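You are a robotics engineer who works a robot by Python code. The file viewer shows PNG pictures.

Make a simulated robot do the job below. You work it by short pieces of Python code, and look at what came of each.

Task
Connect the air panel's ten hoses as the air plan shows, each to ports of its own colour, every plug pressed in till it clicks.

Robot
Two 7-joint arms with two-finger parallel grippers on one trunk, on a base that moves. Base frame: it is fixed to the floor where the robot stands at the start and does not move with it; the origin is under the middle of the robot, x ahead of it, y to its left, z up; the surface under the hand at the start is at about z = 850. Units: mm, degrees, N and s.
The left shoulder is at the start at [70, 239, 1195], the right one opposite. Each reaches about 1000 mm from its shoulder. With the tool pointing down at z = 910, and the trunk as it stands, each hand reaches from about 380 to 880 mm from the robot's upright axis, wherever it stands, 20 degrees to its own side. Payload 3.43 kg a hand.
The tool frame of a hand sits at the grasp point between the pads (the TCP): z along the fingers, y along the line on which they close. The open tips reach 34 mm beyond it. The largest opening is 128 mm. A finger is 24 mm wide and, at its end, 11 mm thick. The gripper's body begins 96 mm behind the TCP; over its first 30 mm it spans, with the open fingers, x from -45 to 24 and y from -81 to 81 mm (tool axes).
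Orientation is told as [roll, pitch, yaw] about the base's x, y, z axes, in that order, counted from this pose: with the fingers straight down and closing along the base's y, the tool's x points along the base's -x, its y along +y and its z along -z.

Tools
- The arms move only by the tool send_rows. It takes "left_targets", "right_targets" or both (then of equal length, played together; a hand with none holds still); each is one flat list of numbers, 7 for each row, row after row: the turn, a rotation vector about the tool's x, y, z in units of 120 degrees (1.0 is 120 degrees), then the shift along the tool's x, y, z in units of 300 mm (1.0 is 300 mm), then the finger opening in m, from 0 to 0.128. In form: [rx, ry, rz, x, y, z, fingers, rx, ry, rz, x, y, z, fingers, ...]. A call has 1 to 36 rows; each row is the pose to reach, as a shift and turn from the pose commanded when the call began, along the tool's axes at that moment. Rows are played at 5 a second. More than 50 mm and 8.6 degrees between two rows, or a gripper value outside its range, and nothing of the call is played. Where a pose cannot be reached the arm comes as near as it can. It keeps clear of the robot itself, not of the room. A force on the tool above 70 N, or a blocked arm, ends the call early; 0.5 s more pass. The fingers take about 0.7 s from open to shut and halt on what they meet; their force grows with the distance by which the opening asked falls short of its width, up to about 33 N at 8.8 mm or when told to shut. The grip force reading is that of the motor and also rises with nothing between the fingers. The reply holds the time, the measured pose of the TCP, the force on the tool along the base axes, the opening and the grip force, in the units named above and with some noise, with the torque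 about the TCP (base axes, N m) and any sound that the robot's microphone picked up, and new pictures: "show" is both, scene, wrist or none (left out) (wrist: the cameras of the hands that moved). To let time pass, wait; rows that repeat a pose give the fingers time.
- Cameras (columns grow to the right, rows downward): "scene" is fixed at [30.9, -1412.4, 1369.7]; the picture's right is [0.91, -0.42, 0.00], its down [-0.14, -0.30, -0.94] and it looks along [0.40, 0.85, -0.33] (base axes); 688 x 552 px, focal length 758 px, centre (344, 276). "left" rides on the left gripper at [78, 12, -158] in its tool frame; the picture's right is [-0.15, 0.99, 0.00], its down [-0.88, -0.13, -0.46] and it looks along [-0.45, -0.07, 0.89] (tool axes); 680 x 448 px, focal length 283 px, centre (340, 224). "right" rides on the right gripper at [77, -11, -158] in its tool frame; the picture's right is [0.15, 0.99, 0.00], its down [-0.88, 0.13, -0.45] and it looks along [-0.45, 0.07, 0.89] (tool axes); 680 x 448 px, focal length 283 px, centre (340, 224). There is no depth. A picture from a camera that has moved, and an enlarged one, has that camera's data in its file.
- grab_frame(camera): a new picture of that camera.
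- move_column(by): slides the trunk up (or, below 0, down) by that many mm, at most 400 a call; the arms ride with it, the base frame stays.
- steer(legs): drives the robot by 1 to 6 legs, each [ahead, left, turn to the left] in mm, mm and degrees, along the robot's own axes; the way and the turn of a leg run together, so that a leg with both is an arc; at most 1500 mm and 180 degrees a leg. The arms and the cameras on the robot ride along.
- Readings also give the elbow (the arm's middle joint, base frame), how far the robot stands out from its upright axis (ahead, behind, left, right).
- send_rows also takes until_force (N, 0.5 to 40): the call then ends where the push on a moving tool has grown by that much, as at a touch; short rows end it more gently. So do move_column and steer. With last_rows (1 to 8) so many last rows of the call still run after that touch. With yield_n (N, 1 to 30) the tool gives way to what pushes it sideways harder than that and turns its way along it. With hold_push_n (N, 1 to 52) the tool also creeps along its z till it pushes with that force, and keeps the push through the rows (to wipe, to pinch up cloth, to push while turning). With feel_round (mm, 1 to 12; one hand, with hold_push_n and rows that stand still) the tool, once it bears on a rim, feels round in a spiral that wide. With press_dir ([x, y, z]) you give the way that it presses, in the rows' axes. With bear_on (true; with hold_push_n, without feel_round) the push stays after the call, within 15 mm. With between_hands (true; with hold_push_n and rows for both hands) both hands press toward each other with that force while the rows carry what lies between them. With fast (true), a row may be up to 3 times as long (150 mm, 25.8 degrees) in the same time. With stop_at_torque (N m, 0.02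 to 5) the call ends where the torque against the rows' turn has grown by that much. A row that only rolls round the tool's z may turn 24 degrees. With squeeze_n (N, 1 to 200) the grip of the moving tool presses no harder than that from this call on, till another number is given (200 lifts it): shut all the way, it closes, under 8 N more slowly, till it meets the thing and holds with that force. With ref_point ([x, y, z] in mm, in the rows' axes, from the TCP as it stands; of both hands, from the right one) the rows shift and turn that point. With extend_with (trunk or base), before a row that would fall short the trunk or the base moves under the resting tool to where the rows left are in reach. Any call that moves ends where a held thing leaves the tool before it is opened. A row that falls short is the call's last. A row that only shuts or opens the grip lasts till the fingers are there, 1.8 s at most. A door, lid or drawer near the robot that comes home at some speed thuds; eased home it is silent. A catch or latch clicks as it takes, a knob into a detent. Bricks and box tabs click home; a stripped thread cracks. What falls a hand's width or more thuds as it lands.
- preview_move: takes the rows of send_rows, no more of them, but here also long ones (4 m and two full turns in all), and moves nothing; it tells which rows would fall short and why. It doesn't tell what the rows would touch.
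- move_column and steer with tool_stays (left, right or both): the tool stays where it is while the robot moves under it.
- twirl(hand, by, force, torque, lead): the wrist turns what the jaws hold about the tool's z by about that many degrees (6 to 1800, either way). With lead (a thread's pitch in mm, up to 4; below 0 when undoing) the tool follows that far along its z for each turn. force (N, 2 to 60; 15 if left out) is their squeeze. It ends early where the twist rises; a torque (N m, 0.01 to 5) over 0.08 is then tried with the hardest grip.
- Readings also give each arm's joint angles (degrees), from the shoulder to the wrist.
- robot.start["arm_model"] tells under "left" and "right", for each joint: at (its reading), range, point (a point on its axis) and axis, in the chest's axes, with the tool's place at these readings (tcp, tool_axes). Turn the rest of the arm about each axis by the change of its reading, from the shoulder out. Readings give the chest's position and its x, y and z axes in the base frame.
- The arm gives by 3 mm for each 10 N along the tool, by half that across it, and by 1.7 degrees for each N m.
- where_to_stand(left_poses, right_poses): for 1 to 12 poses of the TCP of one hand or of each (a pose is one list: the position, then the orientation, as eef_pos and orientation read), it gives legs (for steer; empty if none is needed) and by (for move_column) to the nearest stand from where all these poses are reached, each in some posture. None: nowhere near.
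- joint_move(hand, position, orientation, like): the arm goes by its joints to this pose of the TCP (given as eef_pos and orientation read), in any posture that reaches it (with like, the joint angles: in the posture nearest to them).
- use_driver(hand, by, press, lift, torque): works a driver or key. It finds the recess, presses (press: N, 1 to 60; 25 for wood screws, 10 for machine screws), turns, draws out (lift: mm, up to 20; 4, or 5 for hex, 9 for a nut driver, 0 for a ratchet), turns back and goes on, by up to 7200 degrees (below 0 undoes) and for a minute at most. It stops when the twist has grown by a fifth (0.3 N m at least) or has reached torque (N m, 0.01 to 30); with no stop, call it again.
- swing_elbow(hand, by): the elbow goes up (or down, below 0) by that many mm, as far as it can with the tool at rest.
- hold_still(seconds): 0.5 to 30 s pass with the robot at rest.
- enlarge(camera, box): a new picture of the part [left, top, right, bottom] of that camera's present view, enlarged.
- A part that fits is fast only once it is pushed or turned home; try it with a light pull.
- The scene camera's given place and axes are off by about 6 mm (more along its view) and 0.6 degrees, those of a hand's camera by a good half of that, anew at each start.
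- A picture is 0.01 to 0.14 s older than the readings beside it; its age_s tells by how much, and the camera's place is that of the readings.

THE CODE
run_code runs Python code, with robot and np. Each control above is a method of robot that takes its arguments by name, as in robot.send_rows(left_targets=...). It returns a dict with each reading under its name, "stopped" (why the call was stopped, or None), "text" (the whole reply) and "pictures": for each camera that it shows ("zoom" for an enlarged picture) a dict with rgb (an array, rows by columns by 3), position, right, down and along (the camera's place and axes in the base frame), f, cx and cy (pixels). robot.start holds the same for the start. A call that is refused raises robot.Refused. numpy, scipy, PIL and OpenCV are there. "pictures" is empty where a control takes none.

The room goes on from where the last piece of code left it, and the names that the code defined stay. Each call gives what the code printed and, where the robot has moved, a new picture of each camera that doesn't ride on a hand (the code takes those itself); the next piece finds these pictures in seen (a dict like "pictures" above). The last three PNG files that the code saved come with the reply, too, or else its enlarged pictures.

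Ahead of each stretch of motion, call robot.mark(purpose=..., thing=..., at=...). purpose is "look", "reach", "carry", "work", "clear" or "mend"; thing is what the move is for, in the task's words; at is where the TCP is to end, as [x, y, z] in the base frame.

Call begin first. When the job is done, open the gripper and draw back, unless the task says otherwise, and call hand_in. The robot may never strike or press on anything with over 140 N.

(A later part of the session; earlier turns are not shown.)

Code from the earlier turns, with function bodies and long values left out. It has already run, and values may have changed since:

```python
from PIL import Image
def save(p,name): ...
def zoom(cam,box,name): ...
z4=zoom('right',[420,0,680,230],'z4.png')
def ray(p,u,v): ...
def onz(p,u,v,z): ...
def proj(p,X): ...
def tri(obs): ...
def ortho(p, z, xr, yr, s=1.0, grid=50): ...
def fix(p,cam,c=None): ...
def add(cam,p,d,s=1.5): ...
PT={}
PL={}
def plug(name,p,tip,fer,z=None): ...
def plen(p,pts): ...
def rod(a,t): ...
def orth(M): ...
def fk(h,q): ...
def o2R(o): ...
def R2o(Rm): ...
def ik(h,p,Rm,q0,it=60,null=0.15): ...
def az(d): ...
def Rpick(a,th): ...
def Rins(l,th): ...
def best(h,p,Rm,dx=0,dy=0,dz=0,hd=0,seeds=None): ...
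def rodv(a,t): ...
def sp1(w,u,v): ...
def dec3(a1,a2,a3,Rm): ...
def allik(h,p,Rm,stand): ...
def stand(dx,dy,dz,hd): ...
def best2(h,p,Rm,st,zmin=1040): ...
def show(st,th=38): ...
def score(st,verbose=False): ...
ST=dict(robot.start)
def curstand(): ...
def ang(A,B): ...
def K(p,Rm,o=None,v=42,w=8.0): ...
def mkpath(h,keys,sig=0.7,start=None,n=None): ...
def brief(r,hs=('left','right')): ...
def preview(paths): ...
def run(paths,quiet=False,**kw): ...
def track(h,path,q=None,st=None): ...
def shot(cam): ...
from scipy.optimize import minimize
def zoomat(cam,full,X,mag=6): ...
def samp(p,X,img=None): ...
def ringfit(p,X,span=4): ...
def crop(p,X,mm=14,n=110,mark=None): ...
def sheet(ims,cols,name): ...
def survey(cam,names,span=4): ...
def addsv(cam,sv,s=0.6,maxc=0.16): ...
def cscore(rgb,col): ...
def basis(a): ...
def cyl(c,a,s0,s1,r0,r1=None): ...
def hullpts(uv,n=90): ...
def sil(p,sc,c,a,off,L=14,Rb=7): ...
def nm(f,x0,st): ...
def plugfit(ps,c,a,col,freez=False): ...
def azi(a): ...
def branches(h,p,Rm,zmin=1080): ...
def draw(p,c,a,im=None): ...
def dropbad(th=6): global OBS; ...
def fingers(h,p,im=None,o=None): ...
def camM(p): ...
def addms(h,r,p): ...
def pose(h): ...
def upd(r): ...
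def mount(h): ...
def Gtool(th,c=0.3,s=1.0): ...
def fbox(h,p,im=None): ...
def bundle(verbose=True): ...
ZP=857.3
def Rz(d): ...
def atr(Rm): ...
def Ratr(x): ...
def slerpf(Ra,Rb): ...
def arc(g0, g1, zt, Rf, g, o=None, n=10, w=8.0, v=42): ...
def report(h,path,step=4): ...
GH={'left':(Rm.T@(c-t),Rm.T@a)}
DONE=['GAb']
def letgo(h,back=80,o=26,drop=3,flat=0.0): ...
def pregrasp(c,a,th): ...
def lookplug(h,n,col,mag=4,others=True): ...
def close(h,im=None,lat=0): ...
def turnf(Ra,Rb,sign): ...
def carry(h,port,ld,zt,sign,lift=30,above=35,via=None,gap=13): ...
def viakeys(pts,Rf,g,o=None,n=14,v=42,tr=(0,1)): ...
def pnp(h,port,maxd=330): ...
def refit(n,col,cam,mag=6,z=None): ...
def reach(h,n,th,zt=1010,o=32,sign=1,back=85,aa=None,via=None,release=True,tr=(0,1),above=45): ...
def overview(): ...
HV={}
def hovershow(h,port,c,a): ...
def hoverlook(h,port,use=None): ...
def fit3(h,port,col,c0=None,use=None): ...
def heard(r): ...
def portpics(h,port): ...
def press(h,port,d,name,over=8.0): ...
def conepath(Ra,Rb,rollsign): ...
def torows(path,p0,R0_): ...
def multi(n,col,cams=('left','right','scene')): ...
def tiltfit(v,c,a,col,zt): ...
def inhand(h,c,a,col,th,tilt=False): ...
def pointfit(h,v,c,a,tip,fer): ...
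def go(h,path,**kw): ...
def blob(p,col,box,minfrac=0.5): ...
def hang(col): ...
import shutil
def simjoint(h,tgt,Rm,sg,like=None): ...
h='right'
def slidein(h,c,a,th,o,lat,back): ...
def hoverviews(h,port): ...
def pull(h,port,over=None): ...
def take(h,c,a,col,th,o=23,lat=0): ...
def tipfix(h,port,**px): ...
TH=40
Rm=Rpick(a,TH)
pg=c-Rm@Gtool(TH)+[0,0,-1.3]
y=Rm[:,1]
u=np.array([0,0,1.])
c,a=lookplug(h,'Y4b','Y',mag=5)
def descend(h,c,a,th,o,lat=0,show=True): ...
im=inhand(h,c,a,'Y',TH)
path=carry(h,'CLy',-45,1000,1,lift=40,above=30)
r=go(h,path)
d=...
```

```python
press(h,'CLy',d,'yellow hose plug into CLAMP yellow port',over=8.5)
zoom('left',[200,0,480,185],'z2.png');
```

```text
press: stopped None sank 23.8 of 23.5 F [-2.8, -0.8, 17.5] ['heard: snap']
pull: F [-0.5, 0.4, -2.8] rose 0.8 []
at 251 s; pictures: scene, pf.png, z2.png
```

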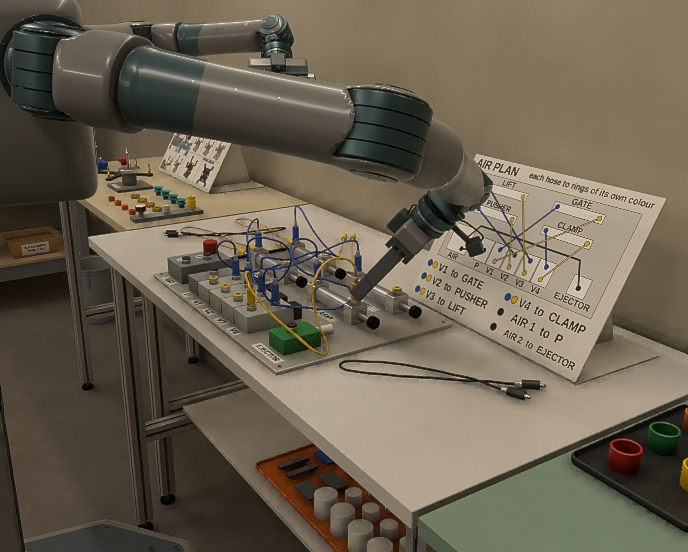

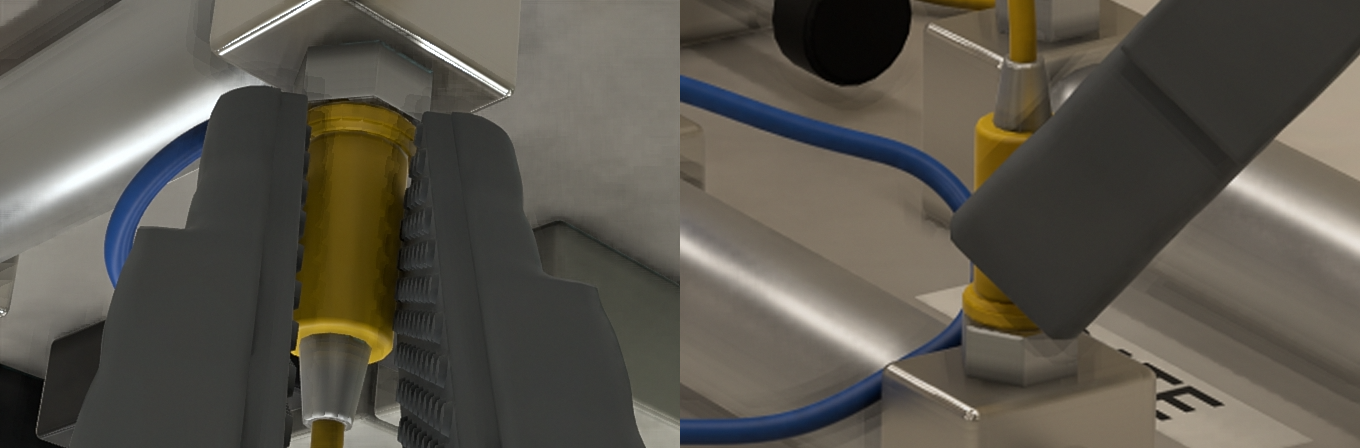

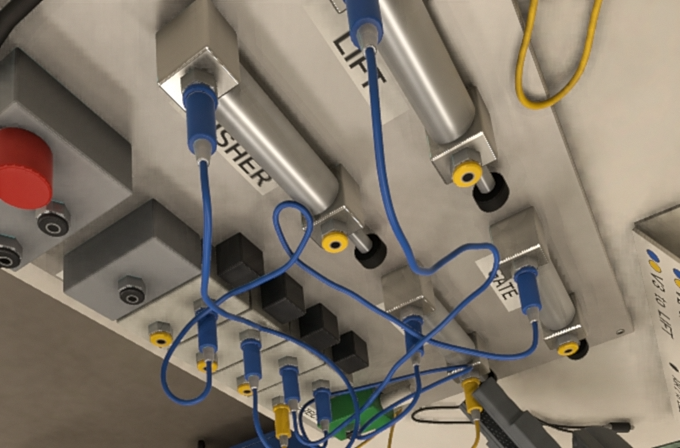

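```python
first,st,keys=letgo('right',95,drop=1.5);RparkR=Ratr([100,27,180]);parkR=np.array([560,-400,1245.])
keys+=[K((keys[-1]['p']+parkR)/2+[5,0,0],slerpf(st[1],RparkR)(0.45),80),K(parkR,RparkR,128)]
for n in ('Y2a','Y2b','Y1a','Y1b'):
    c,a=PL[n];c,a,s=plugfit([fix(z4,'right')],np.r_[c[:2],ZP],a,'Y');PL[n]=(c,a);print(n,c,azi(a),round(s,2))
h='left';TH=38;c,a=PL['Y2a'];pg,pre,Rp=pregrasp(c,a,TH);g=Gtool(TH);t,Rm=pose(h)
keysL=viakeys([t+Rm@g,[612,190,1100],pre+Rp@g+[0,0,45]-a*15],turnf(Rm,Rp,1),g,32)+[K(pre,Rp,32,v=25)]
pathL=mkpath(h,keysL);pathR=first+mkpath('right',keys,start=st);n=len(pathL);print(n,len(pathR),ang(Rm,Rp))
pathR=first+mkpath('right',keys,start=st,n=n-1)
txt=preview({'left':pathL,'right':pathR});print(txt)
if txt.startswith('every'):
    robot.mark(purpose='reach',thing='plug of yellow hose for LIFT',at=pg.tolist())
    r=run({'left':pathL,'right':pathR});c,a=lookplug(h,'Y2a','Y');save(shot('right'),'r.png')
```

```text
Y2a [616.3  186.98 857.3 ] -85.1 0.32
Y2b [648.16 188.74 857.3 ] -85.4 0.32
Y1a [519.02 163.78 857.3 ] -76.1 0.34
Y1b [548.7  178.02 857.3 ] -76.9 0.33
25 13 165.66850317786637
every row is in reach
t 256.2 stopped: None
  left [612.8, 219.6, 910.1] [-0.1, 52.1, 94.8] F [0.2, -0.3, -0.3] T [-0.04, -0.02, 0.03] open 32.5 grip 0.1 q [44.7, 63.6, -62.6, 88.5, -54.4, 59.4, -85.0] elb [283.5, 498.8, 1150.5]
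  right [559.9, -402.1, 1246.1] [-0.2, -27.3, 100.2] F [-0.5, -0.5, -0.5] T [0.01, -0.02, -0.06] open 126.8 grip 0.0 q [117.3, 63.4, -99.9, 107.9, 128.1, -84.0, -54.6] elb [315.7, -717.8, 1390.0]
  | left joints allow a turn about the tool's z of: [90.0, -290.0] | right joints allow a turn about the tool's z of: [240.0, -120.0]
Y2a was [616.3  186.98 857.3 ] -85.1 now [616.82 187.3  857.3 ] -85.4 score 0.66
at 256 s; pictures: scene, pf.png, r.png
```

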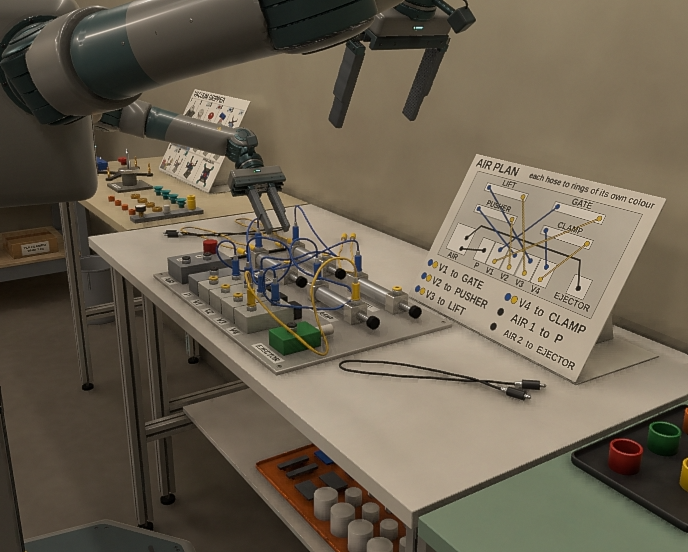

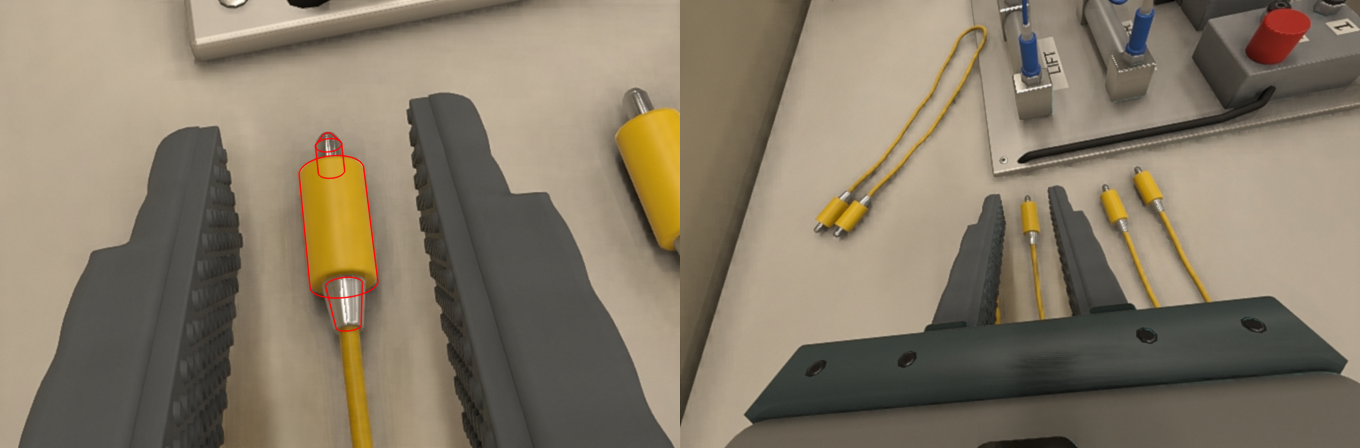

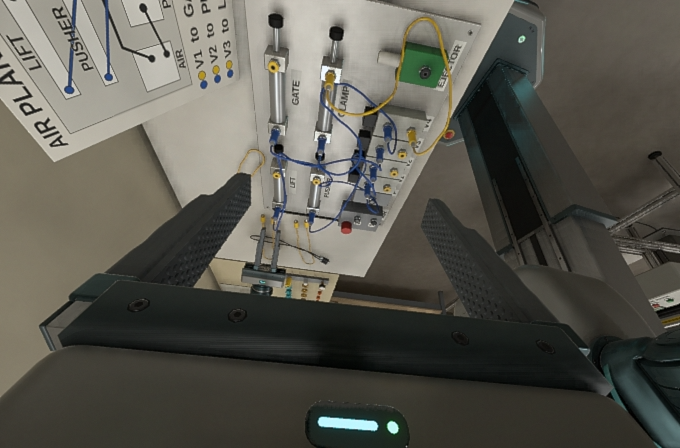

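```python
if take(h,c,a,'Y',TH,o=21,lat=0.6):
    t,Rm=pose(h);g,at=GH[h];g0=t+Rm@g;R1_=Ratr([-62,55,0]);top=np.array([665,350,1350.])
    keys=[K(t+[0,0,35],Rm,0,v=22)]+viakeys([g0+[0,0,35],[630,290,1050],[652,345,1210]],slerpf(Rm,R1_),g,v=36)+[K(top-R1_@g,R1_,0,v=16)]
    path=mkpath(h,keys)
    robot.mark(purpose='carry',thing='yellow hose, drawn out of the heap',at=path[-1][0].tolist())
    r=go(h,path)
    za=fix(zoom('scene',[220,170,320,250],'z1.png'),'scene');zb=fix(zoomat('right',shot('right'),np.array([640,320,880.]),7),'right');save(zb,'z2.png')
```

```text
down: stopped [ 0.37  2.58 -0.18] F [0.7, -0.7, 1.1] C1 z 849.5
tilt fit -6.9 0.69 flat score 0.72
in tool [-4.63  0.16 32.45] [0.62 0.01 0.79]
closed 12.4 33.1 [-0.9, -0.8, 1.4]
t 265.5 stopped: None
  left [651.0, 369.2, 1375.0] [0.2, 55.3, 118.2] F [-0.6, -0.1, -0.1] T [0.02, -0.01, 0.0] open 12.2 grip 33.2 q [85.8, 70.2, -45.4, 78.2, -57.1, 91.7, -41.4] elb [291.2, 526.8, 1304.0]
  | left joints allow a turn about the tool's z of: [130.0, -220.0]
at 267 s; pictures: scene, pg.png, z1.png, z2.png
```

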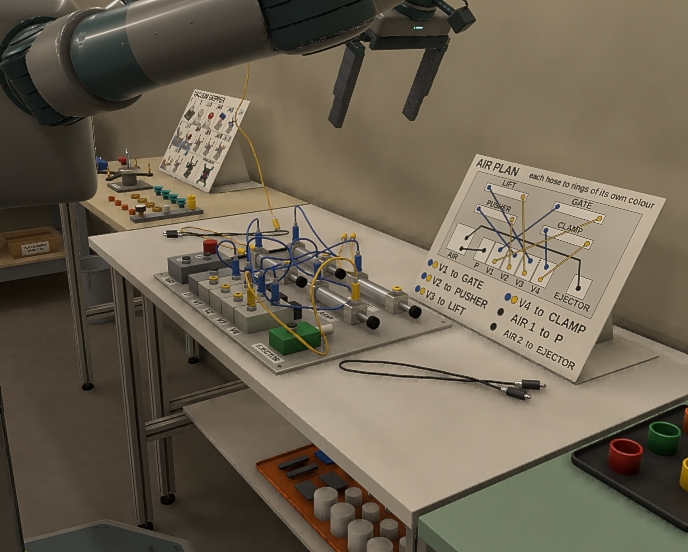

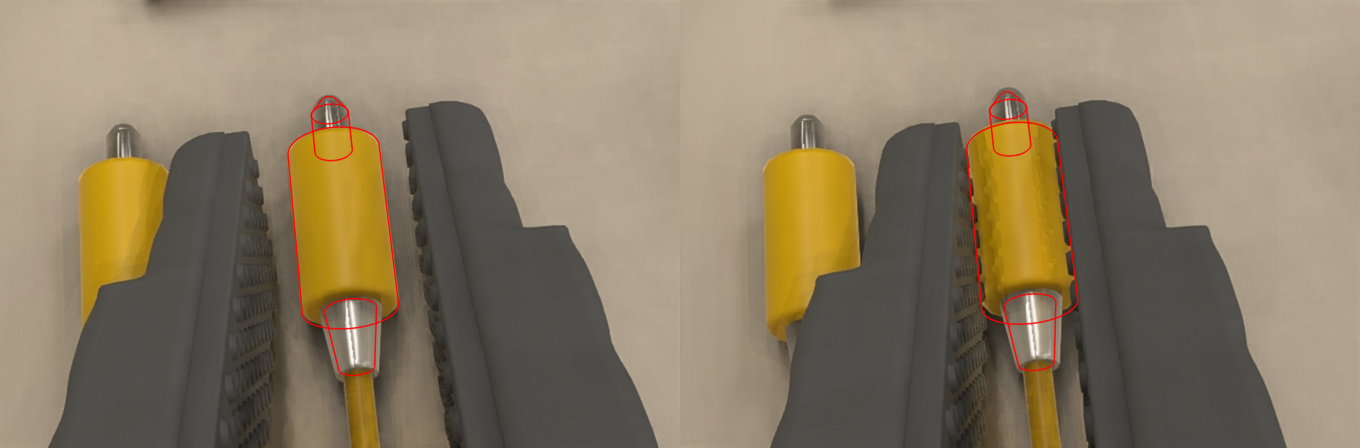

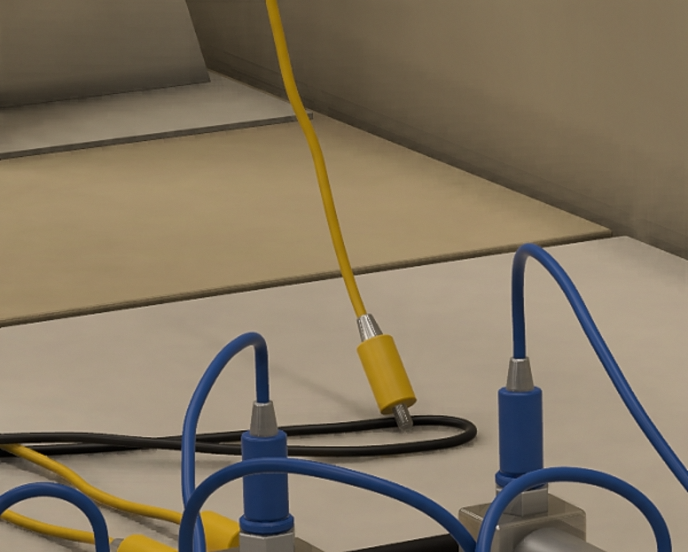

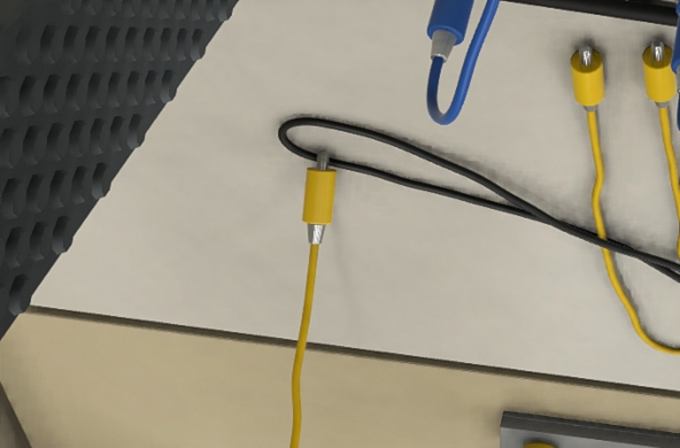

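```python
print(tri([(za,405,428),(zb,322,156)]))
t,Rm=pose(h);g,at=GH[h];g0=t+Rm@g;th=np.degrees(np.arctan2(at[0],at[2]));print(g0,th)
Ri=Rins(az(62),th);hov=PT['LIy']+[0,0,36]
ga=g0+[5,-35,25];gb=g0+[85,0,30];gc=g0+[85,0,-25]
keys=[K(ga-Rm@g,Rm,0,v=10),K(gb-Rm@g,Rm,0,v=13),K(gc-Rm@g,Rm,0,v=7)]+viakeys([gc,[730,250,1240],[695,120,1150],[655,-10,1060],hov+[0,0,45]],slerpf(Rm,Ri),g,v=36)+[K(hov-Ri@g,Ri,0,v=20)]
path=mkpath(h,keys);print(len(path),ang(Rm,Ri))
W=np.array([p-R_[:,2]*236 for p,R_,o in path]);print('max wrist x',W[:,0].max())
robot.mark(purpose='carry',thing='yellow hose plug to LIFT yellow port',at=path[-1][0].tolist())
r=go(h,path)
if r: d=hoverlook(h,'LIy');za=fix(zoom('scene',[220,170,420,330],'z1.png'),'scene');zoom('right',[200,130,400,262],'z2.png')
```

```text
(array([657.34, 306.99, 849.37]), [1.8, 1.8])
[ 662.9   348.5  1352.67] 38.2301822690127
42 142.28910517649192
max wrist x 706.8305285507944
t 277.6 stopped: None
  left [638.2, -35.2, 960.8] [0.2, -37.9, -118.1] F [-0.7, 0.4, 0.3] T [0.01, -0.02, 0.02] open 12.2 grip 33.4 q [69.2, 34.1, -79.2, 87.7, -71.4, 73.5, 108.4] elb [472.6, 340.0, 1168.4]
  | left joints allow a turn about the tool's z of: [280.0, -70.0]
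 ring left 0.018 [ 0.09 -0.42  0.46] ok
 ring scene 0.655 [-4.48  2.22  0.77] BAD
 ring right 0.014 [-0.96 -0.77 -0.91] ok
 depth scene 4.5 score 0.67 0.23
 depth right 2.75 score 0.39 -0.03
lambda 2.75 port - tip [ -0.23  -0.55 -10.75] axis [ 0.01  0.   -1.  ]
at 278 s; pictures: scene, pf.png, z1.png, z2.png
```

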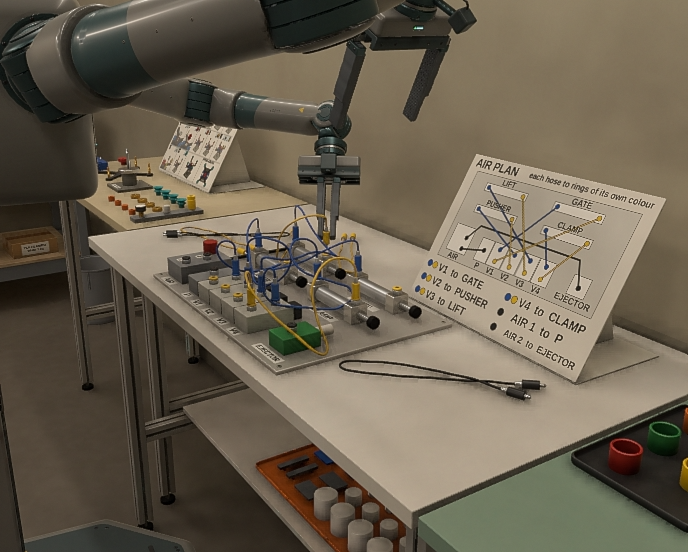

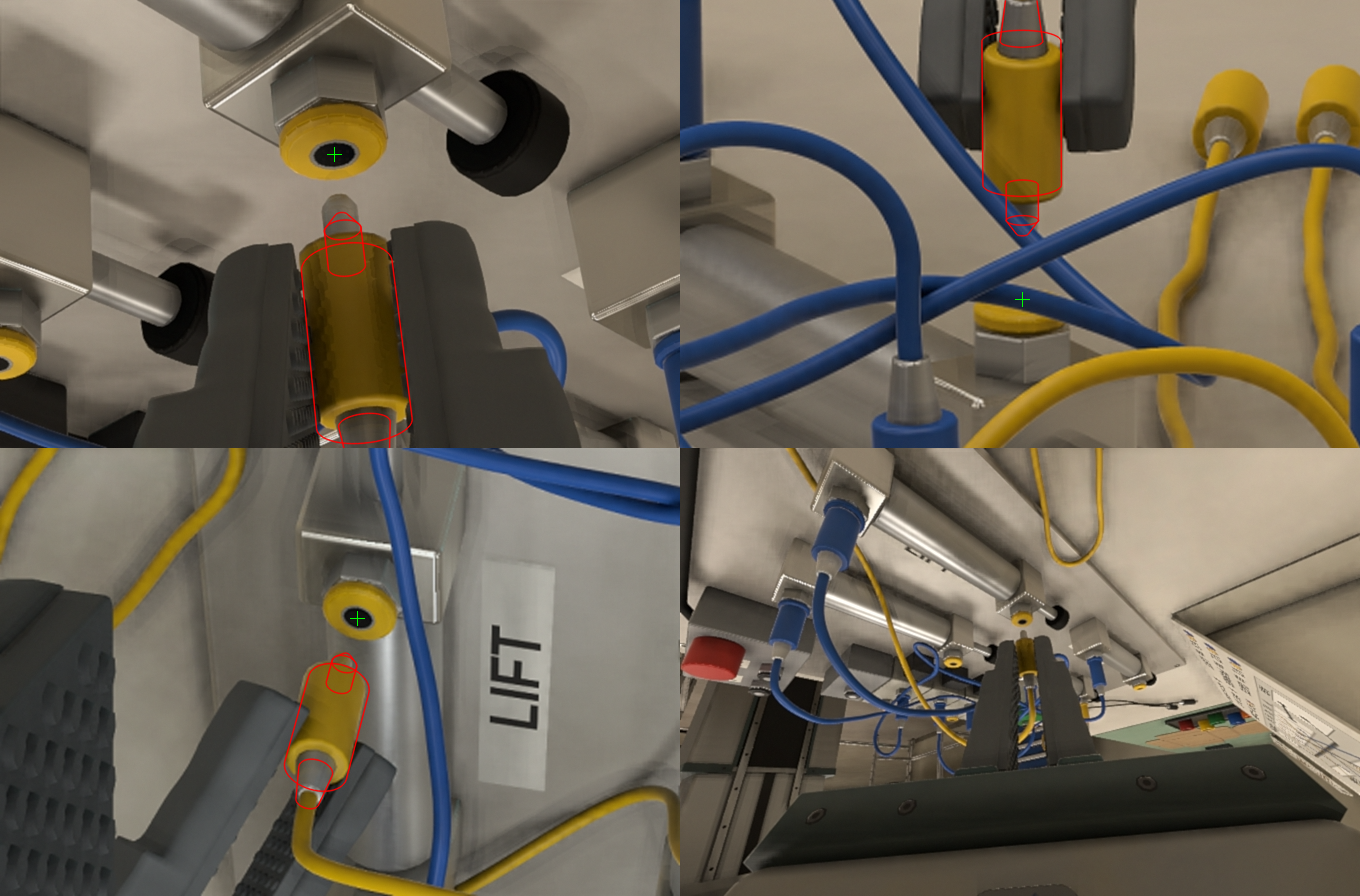

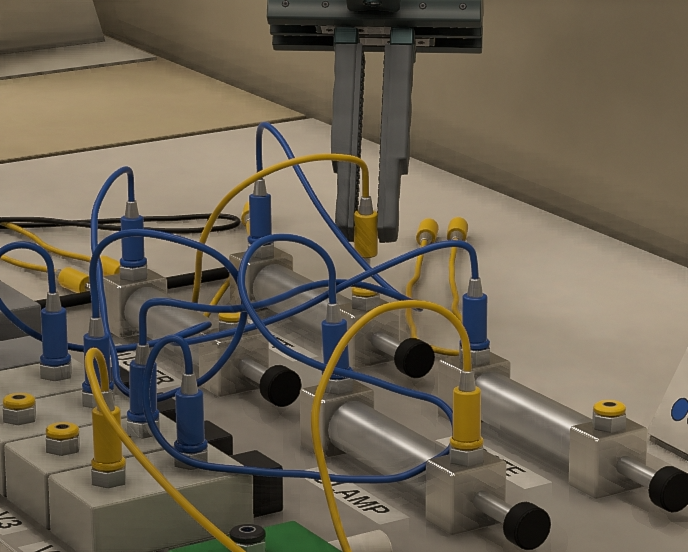

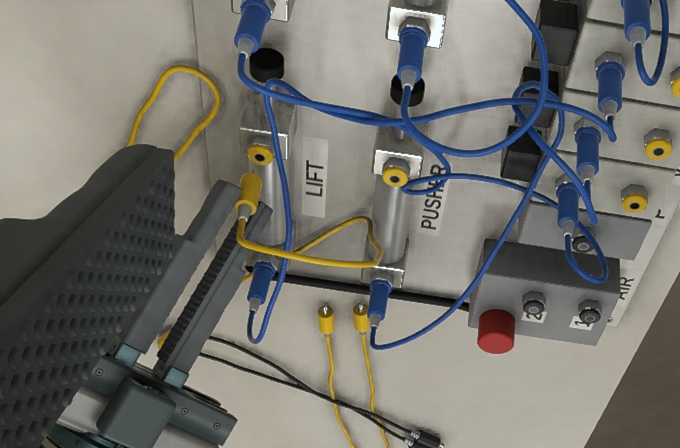

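```python
def fit3(h,port,col,use=None):
    hoverviews(h,port);t,Rm=pose(h);g,at=GH[h];c=t+Rm@g-HV[h][2];a=Rm@at
    vs=[HV[k][0] for k in HV if use is None or k in use];scs=[cscore(v['rgb'],col) for v in vs]
    def mk(x): aa=a+[x[3]/30,x[4]/30,0];return c+x[:3],aa/np.linalg.norm(aa)
    x=np.zeros(5)
    for off in (3,1.5,0.7): x=nm(lambda x:-sum(sil(v,sc,*mk(x),off) for v,sc in zip(vs,scs))+0.0005*(x**2).sum(),x,np.ones(5)*off).x
    c2,a2=mk(x);d=PT[port]-(c2+a2*23);print('shift',x[:3],'axis',a2,'port-tip',d,'in tool',Rm.T@(c2+HV[h][2]-t),'was',g,'theta',round(np.degrees(np.arctan2(*(Rm.T@a2)[[0,2]])),1))
    hovershow(h,port,c2,a2);return c2,a2,d
c2,a2,d3=fit3(h,'LIy','Y')
print(tipfix(h,'LIy',left=(340,212),right=(344,217)))
t,Rm=pose(h);g,at=GH[h];v=fix(zoomat(h,shot(h),t+Rm@g,5),h);Image.fromarray(draw(v,t+Rm@g,Rm@at)).save('z1.png')
save(zoomat('right',shot('right'),PT['LIy']+[0,0,25],18),'z2.png')
```

```text
ring left 0.018 [ 0.09 -0.42  0.46] ok
 ring scene 0.656 [-4.7   2.32  0.78] BAD
 ring right 0.014 [-0.96 -0.77 -0.9 ] ok
shift [-0.76 -1.44 -2.82] axis [ 0.05  0.11 -0.99] port-tip [-1.59 -3.49 -9.54] in tool [-4.18 -0.   35.67] was [-4.63  0.   32.45] theta 44.5
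tip by hand [0.5, 0.5] port - tip [-0.78 -2.56 -9.27]
[-0.78 -2.56 -9.27]
at 278 s; pictures: pf.png, z1.png, z2.png
```

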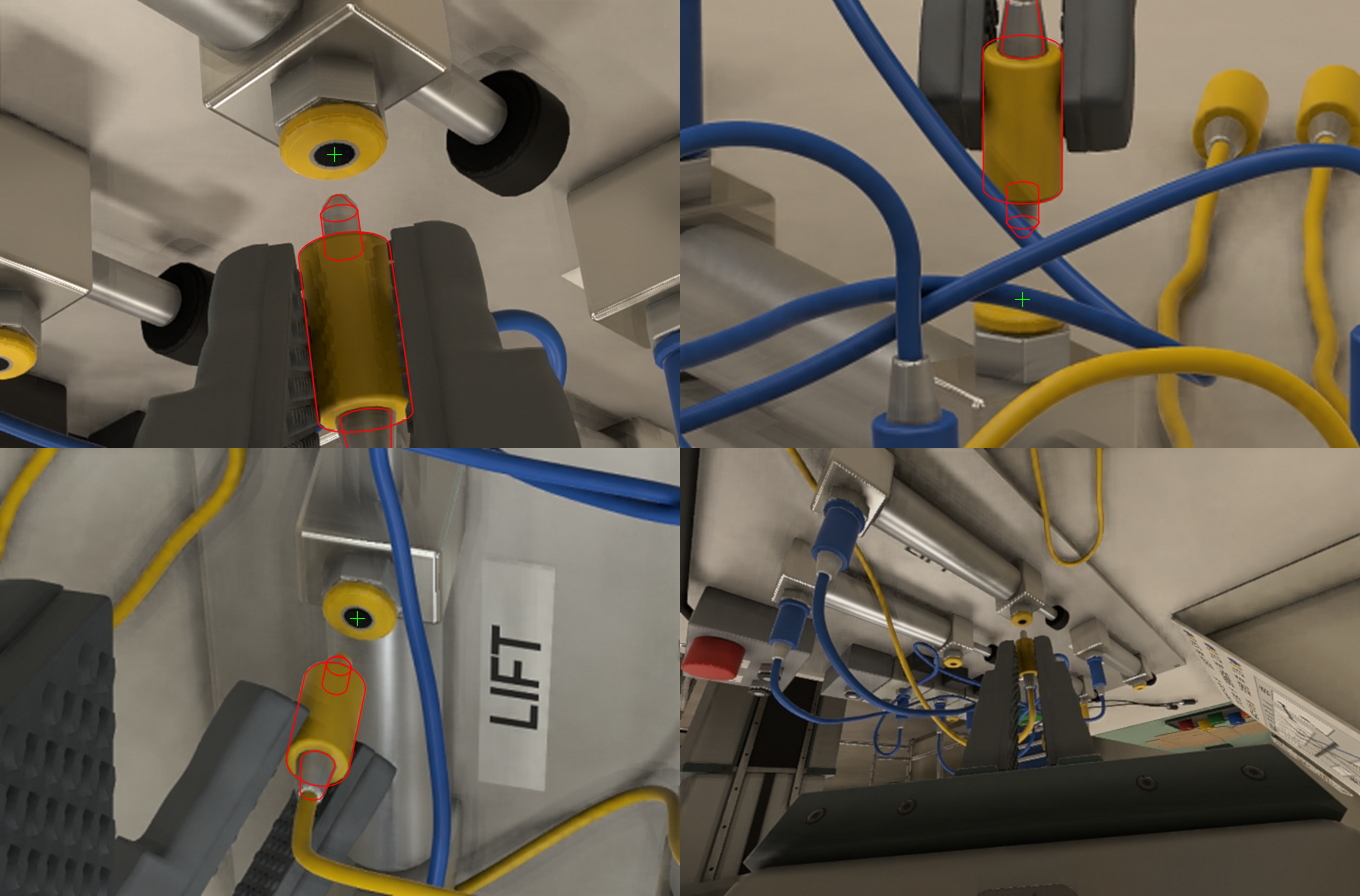

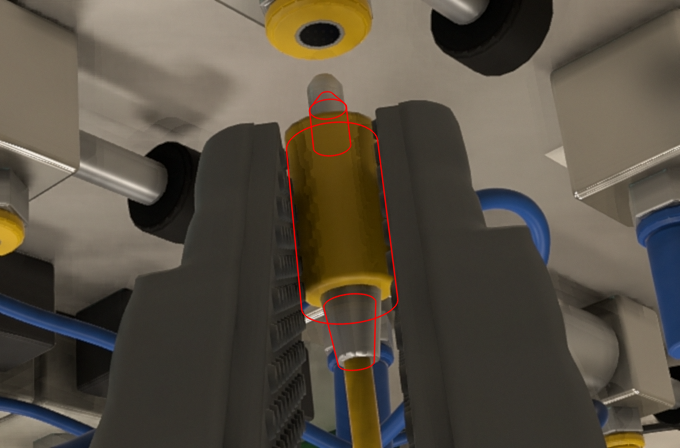

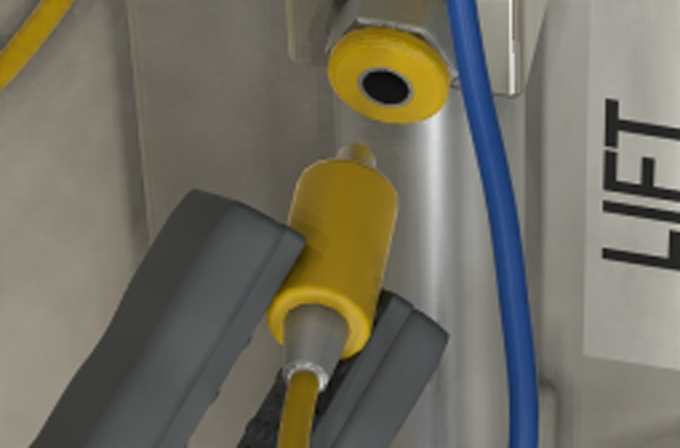

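```python
import inspect
print(h)
r=press(h,'LIy',np.array([-0.8,-2.6,-9.3]),'yellow hose plug into LIFT yellow port',over=8.5)
print(r)
```

```text
left
press: stopped None sank 18.8 of 18.8 F [-2.6, 1.8, 17.0] ['heard: snap']
pull: F [-0.6, 0.6, -2.0] rose -0.8 []
True
at 281 s; pictures: scene, pf.png
```

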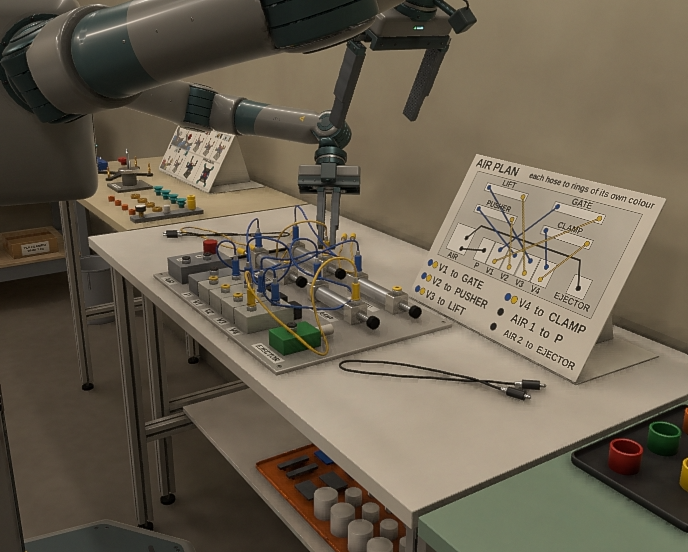

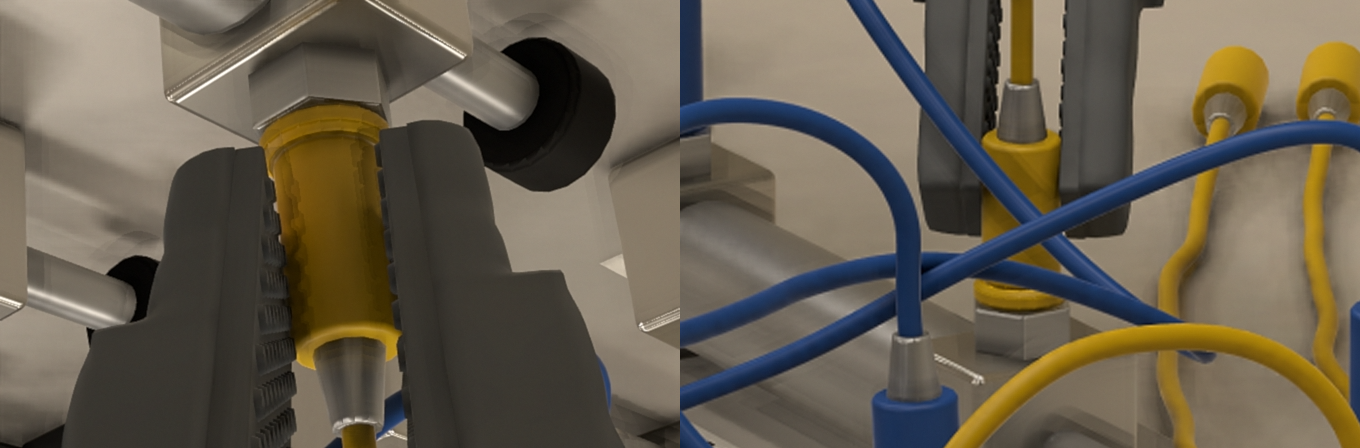

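```python
print({k:(np.round(v[0]),round(azi(v[1]))) for k,v in PL.items()})
print(DONE)
s=shot('right');save(s['rgb'],'r.png') if False else None
sl=shot('left')
sheet([s['rgb'],sl['rgb']],2,'a.png')
zs=zoom('scene',[150,200,400,300],'b.png')
```

```text
{'Y1a': (array([519., 164., 857.]), -76), 'Y1b': (array([549., 178., 857.]), -77), 'Y2a': (array([617., 187., 857.]), -85), 'Y2b': (array([648., 189., 857.]), -85), 'B1a': (array([446., 446., 857.]), 92), 'B1b': (array([457., 236., 857.]), -128), 'B2a': (array([679., 243., 857.]), 88), 'B2b': (array([665., 142., 857.]), 74), 'Y3a': (array([780., 177., 856.]), 60), 'Y3b': (array([799., 171., 856.]), 60), 'K1a': (array([397., 315., 856.]), -178), 'K1b': (array([396., 294., 856.]), -176), 'B3b': (array([ 807., -170.,  857.]), -40), 'B3a': (array([ 762., -161.,  854.]), -95), 'Y4a': (array([ 649., -502.,  857.]), 5), 'Y4b': (array([ 641., -554.,  857.]), -22), 'K2a': (array([ 701., -628.,  857.]), -27), 'K2b': (array([ 662., -639.,  857.]), -55), 'B4a': (array([ 470., -676.,  857.]), -113), 'B4b': (array([ 430., -588.,  857.]), -88)}
['GAb', 'V1b', 'V3b', 'LIb', 'PUb', 'V2b', 'V4y', 'V4b', 'CLb', 'CLy', 'LIy']
at 281 s; pictures: a.png, b.png
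```

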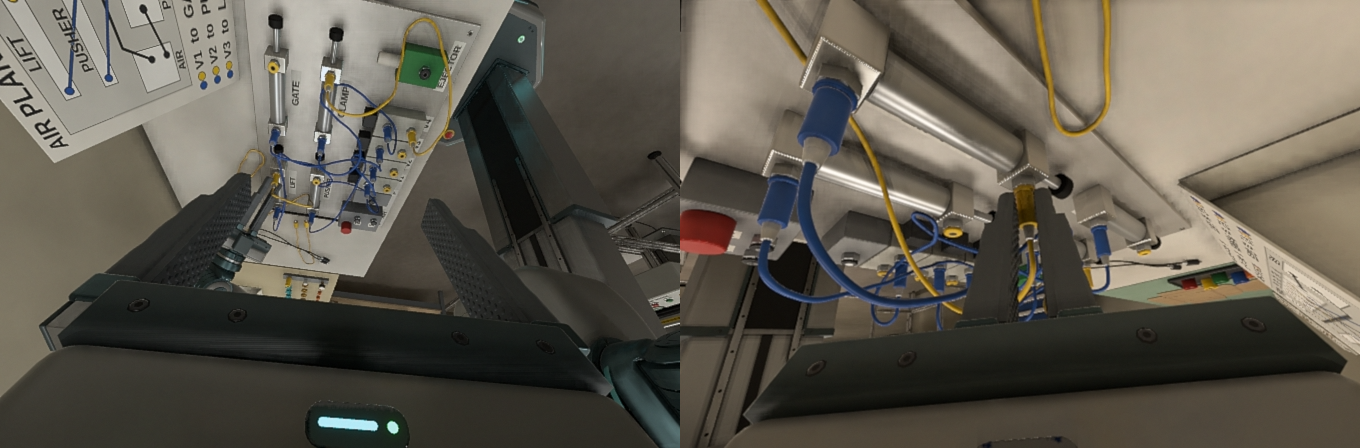

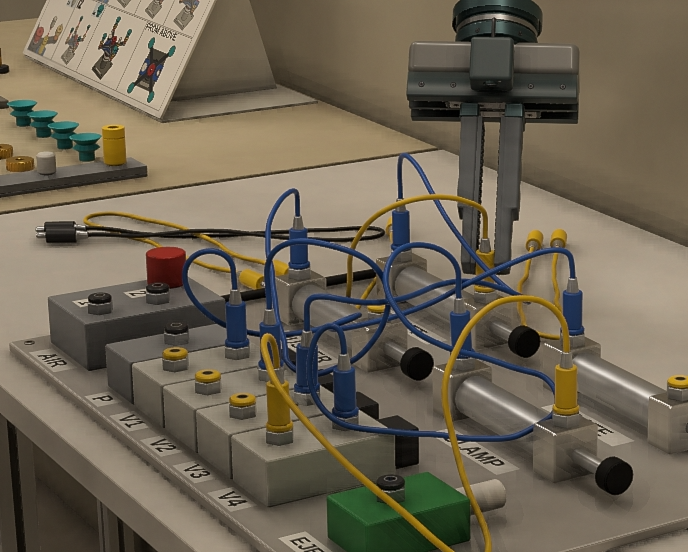

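```python
z1=zoom('scene',[270,222,312,256],'a.png')
z2=zoom('right',[235,190,345,265],'b.png')
print(ST['left_eef_pos'] if 'left_eef_pos' in ST else list(ST))
```

```text
[637.6, -36.4, 941.4]
at 281 s; pictures: a.png, b.png
```

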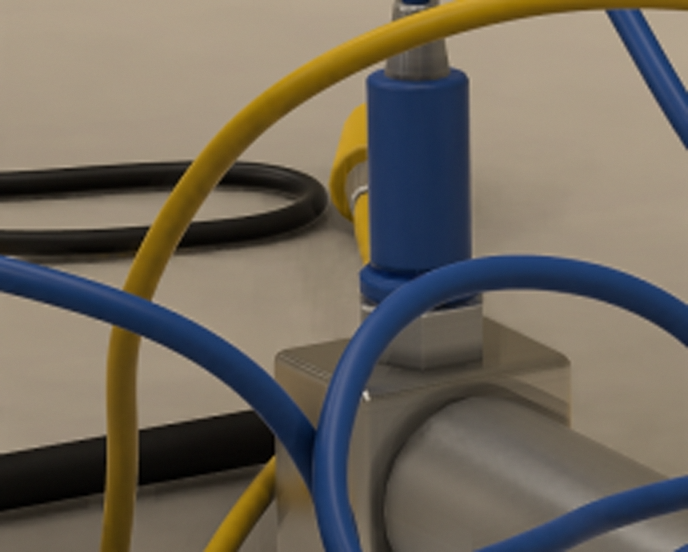

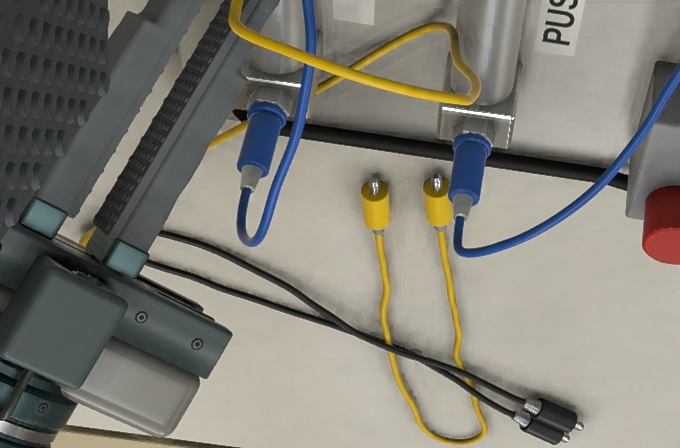

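```python
Z1=fix(z1,'scene');Z2=fix(z2,'right')
print('scene rear face',onz(Z1,362,180,ZP),'ferrule end',onz(Z1,364,200,ZP),'front top',onz(Z1,368,106,ZP+6))
print('right',onz(Z2,88,238,ZP), onz(Z2,212,143,853))
print('hairpin',onz(Z1,322,200,852))
for nm,(tp,fr) in {'Y1b':((375,185),(379,235)),'Y1a':((436,185),(442,232))}.items():
    print(nm,onz(Z2,*tp,ZP),onz(Z2,*fr,ZP))
print('K1', onz(Z2,580,426,ZP),onz(Z2,524,404,ZP),onz(Z2,566,438,ZP),onz(Z2,514,420,ZP))
```

```text
scene rear face [674.23 255.82 857.3 ] ferrule end [670.51 245.48 857.3 ] front top [682.57 274.32 863.3 ]
right [688.77 272.5  857.3 ] [633.48 165.27 853.  ]
hairpin [671.25 265.18 852.  ]
Y1b [550.84 162.89 857.3 ] [540.92 207.01 857.3 ]
Y1a [521.81 150.83 857.3 ] [510.28 191.07 857.3 ]
K1 [385.35 368.26 857.3 ] [424.62 355.18 857.3 ] [389.15 387.42 857.3 ] [425.33 377.88 857.3 ]
at 281 s; pictures: none, as the robot has not moved
```

```python
print({k:np.round(v) for k,v in PT.items()})
PL['Y2b']=(np.array([682,272,ZP]),az(66))
path,pg=reach(h,'Y2b',44,zt=1030,o=26,sign=1,back=100)
print(len(path));report(h,path) if False else None
print(preview({h:path}))
for p,Rm,o in path[::2]: print(np.round(p),np.round(p+Rm@Gtool(44)),np.round(Rm[:,2],2),round(o))
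```

```text
{'A1': array([358.,  22., 906.]), 'A2': array([403.,  29., 906.]), 'B1a': array([419., 213., 856.]), 'B1b': array([443., 218., 856.]), 'B2a': array([681., 266., 856.]), 'B2b': array([708., 280., 856.]), 'CLb': array([ 554., -184.,  903.]), 'CLy': array([ 572., -308.,  903.]), 'EJ': array([ 433., -361.,  897.]), 'GAb': array([ 643., -172.,  903.]), 'GAy': array([ 661., -295.,  903.]), 'K1a': array([373., 310., 856.]), 'K1b': array([372., 289., 856.]), 'LIb': array([609.,  66., 903.]), 'LIy': array([627., -58., 903.]), 'P': array([394., -51., 901.]), 'PUb': array([520.,  53., 903.]), 'PUy': array([538., -71., 903.]), 'V1b': array([423., -97., 901.]), 'V1y': array([ 378., -103.,  901.]), 'V2b': array([ 431., -148.,  901.]), 'V2y': array([ 385., -155.,  901.]), 'V3b': array([ 438., -200.,  901.]), 'V3y': array([ 393., -206.,  901.]), 'V4b': array([ 446., -251.,  901.]), 'V4y': array([ 400., -258.,  901.]), 'Y1a': array([523., 143., 856.]), 'scr1': array([316.,  80., 857.]), 'scr2': array([ 388., -421.,  857.]), 'scr3': array([ 711., -374.,  857.]), 'B3ac': array([ 761., -161.,  856.])}
20
every row is in reach
[638. -36. 940.] [627. -57. 920.] [-0.29 -0.54 -0.79] 26
[644. -24. 957.] [633. -45. 937.] [-0.29 -0.54 -0.79] 26
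[ 660.    6. 1001.] [649. -15. 981.] [-0.29 -0.54 -0.79] 26
[ 666.   37. 1035.] [ 657.   20. 1012.] [-0.22 -0.4  -0.89] 26
[ 666.   77. 1053.] [ 660.   65. 1025.] [-0.1  -0.18 -0.98] 26
[ 666.  125. 1060.] [ 663.  121. 1029.] [ 0.01  0.06 -1.  ] 26
[ 665.  173. 1052.] [ 667.  176. 1022.] [ 0.13  0.3  -0.95] 26
[ 665.  211. 1014.] [670. 222. 986.] [ 0.23  0.52 -0.83] 26
[666. 234. 950.] [672. 249. 924.] [ 0.29  0.65 -0.71] 26
[670. 245. 914.] [677. 260. 888.] [ 0.29  0.66 -0.69] 26
at 281 s; pictures: scene
```

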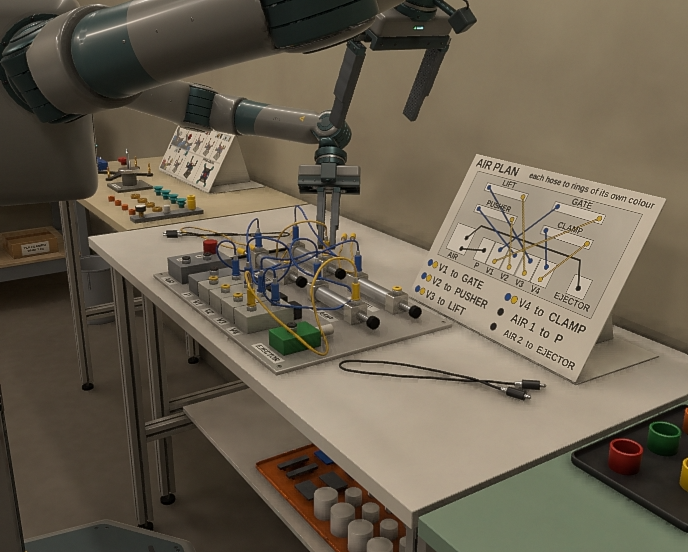

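```python
robot.mark(purpose='reach',thing='free plug of the LIFT yellow hose',at=pg.tolist())
r=go(h,path)
c,a=lookplug(h,'Y2b','Y')
```

```text
t 285.6 stopped: None
  left [669.1, 243.3, 912.2] [0.1, 46.0, -114.2] F [-0.2, 0.0, 0.8] T [0.02, 0.01, -0.03] open 26.4 grip 0.1 q [81.1, 37.7, -113.0, 104.6, -134.9, 100.5, 141.9] elb [473.4, 367.7, 1232.1]
  | left joints allow a turn about the tool's z of: [330.0, -50.0]
Traceback (most recent call last):
  File "code106", line 3, in <module>
    c,a=lookplug(h,'Y2b','Y')
        ~~~~~~~~^^^^^^^^^^^^^
  File "code38", line 9, in lookplug
    c,a=PL[n];t,Rm=pose(h);v=fix(zoomat(h,shot(h),c,mag),h);c2,a2,s=plugfit([v],c,a,col)
                                                                    ~~~~~~~^^^^^^^^^^^^^
  File "code18", line 37, in plugfit
    s=nm(lambda x:-sum(sil(p,sc,*mk(x),off) for p,sc in zip(ps,scs))/len(ps),x,np.array([1,1,3,1,3][:len(x)])*off/2);x=s.x
TypeError: 'str' object is not callable
at 286 s; pictures: scene, 1031_zoom.png
```

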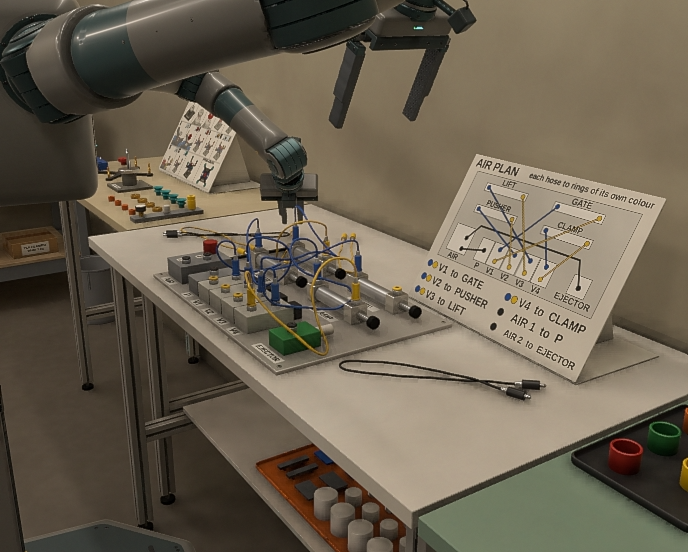

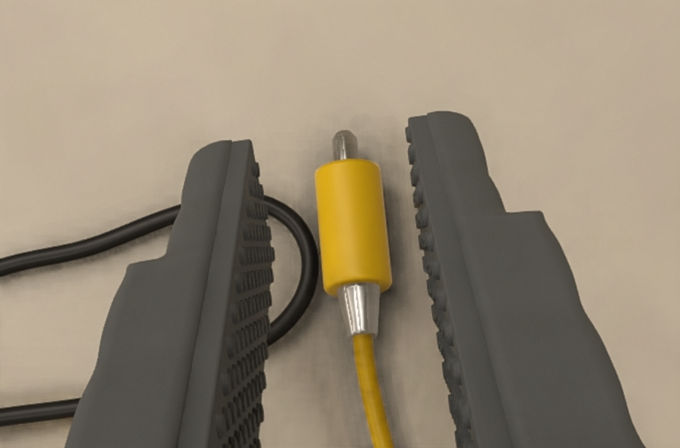

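```python
import linecache
def nm(f,x0,st):
    x0=np.array(x0,float);return minimize(f,x0,method='Nelder-Mead',options=dict(xatol=.02,fatol=1e-5,maxfev=600,initial_simplex=np.vstack([x0,x0+np.diag(st)])))
c,a=lookplug(h,'Y2b','Y')
v=fix(zoomat(h,shot(h),c,4),h);save(v,'a.png')
```

```text
Y2b was [682.  272.  857.3] 66.0 now [683.51 269.38 857.3 ] 64.1 score 0.67
at 286 s; pictures: pf.png, a.png
```

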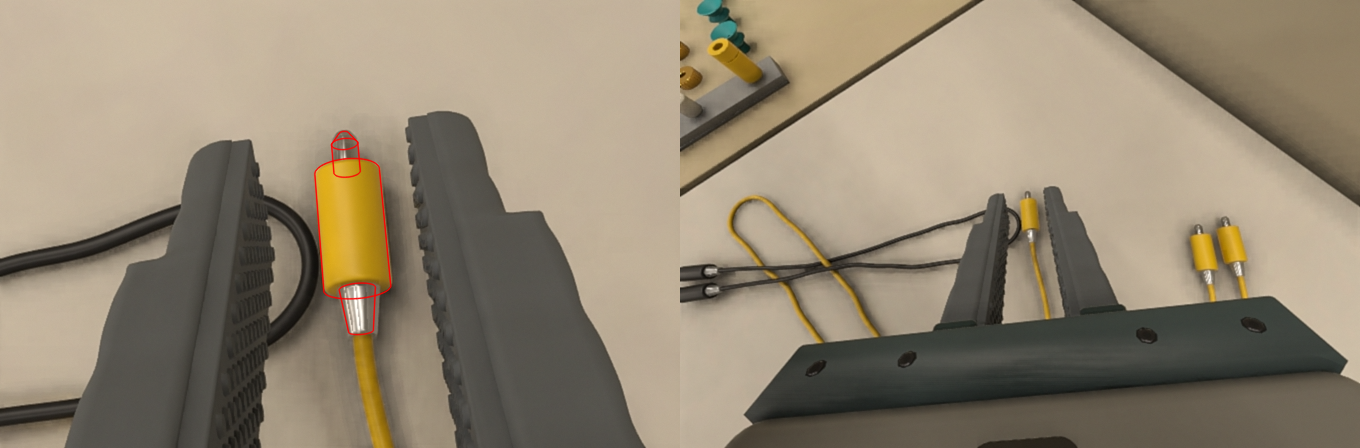

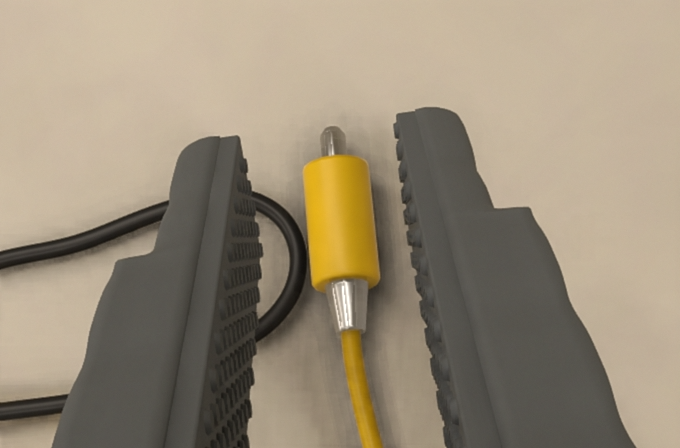

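```python
def aside(h,c,a,th,o,lat,zc=8.0):
    Rm=Rpick(a,th);pg=c-Rm@Gtool(th);y=Rm[:,1];s=np.sign(lat);z=np.array([0,0,1.])
    keys=[K(pg+z*18,Rm,o,v=9,w=3),K(pg+z*zc,Rm,o,v=5),K(pg+z*zc+y*lat,Rm,o,v=4)]
    r=run({h:mkpath(h,keys,sig=0.3)},quiet=True);t,Rm=pose(h);print('aside',t-pg,r[h+'_force'],'C1 z',round((t+Rm@[-12,0,34])[2],1))
    return c+y*s*(abs(lat)-(o/2-6.85))
TH=44
Rm=Rpick(a,TH)
robot.mark(purpose='reach',thing='free plug of the LIFT yellow hose',at=(c-Rm@Gtool(TH)+Rm[:,1]*17).tolist())
c2=aside(h,c,a,TH,22,19)
PL['Y2b']=(c2,a);c,a=lookplug(h,'Y2b','Y')
t,Rm=pose(h);print('in tool',Rm.T@(c-t),Rm.T@a)
```

```text
aside [16.09 -8.58  5.21] [-0.2, -0.1, 0.0] C1 z 855.9
Y2b was [696.86 262.89 857.3 ] 64.1 now [695.18 261.18 857.3 ] 63.0 score 0.62
in tool [-11.41  -4.    32.67] [0.7  0.02 0.72]
at 288 s; pictures: scene, pf.png
```

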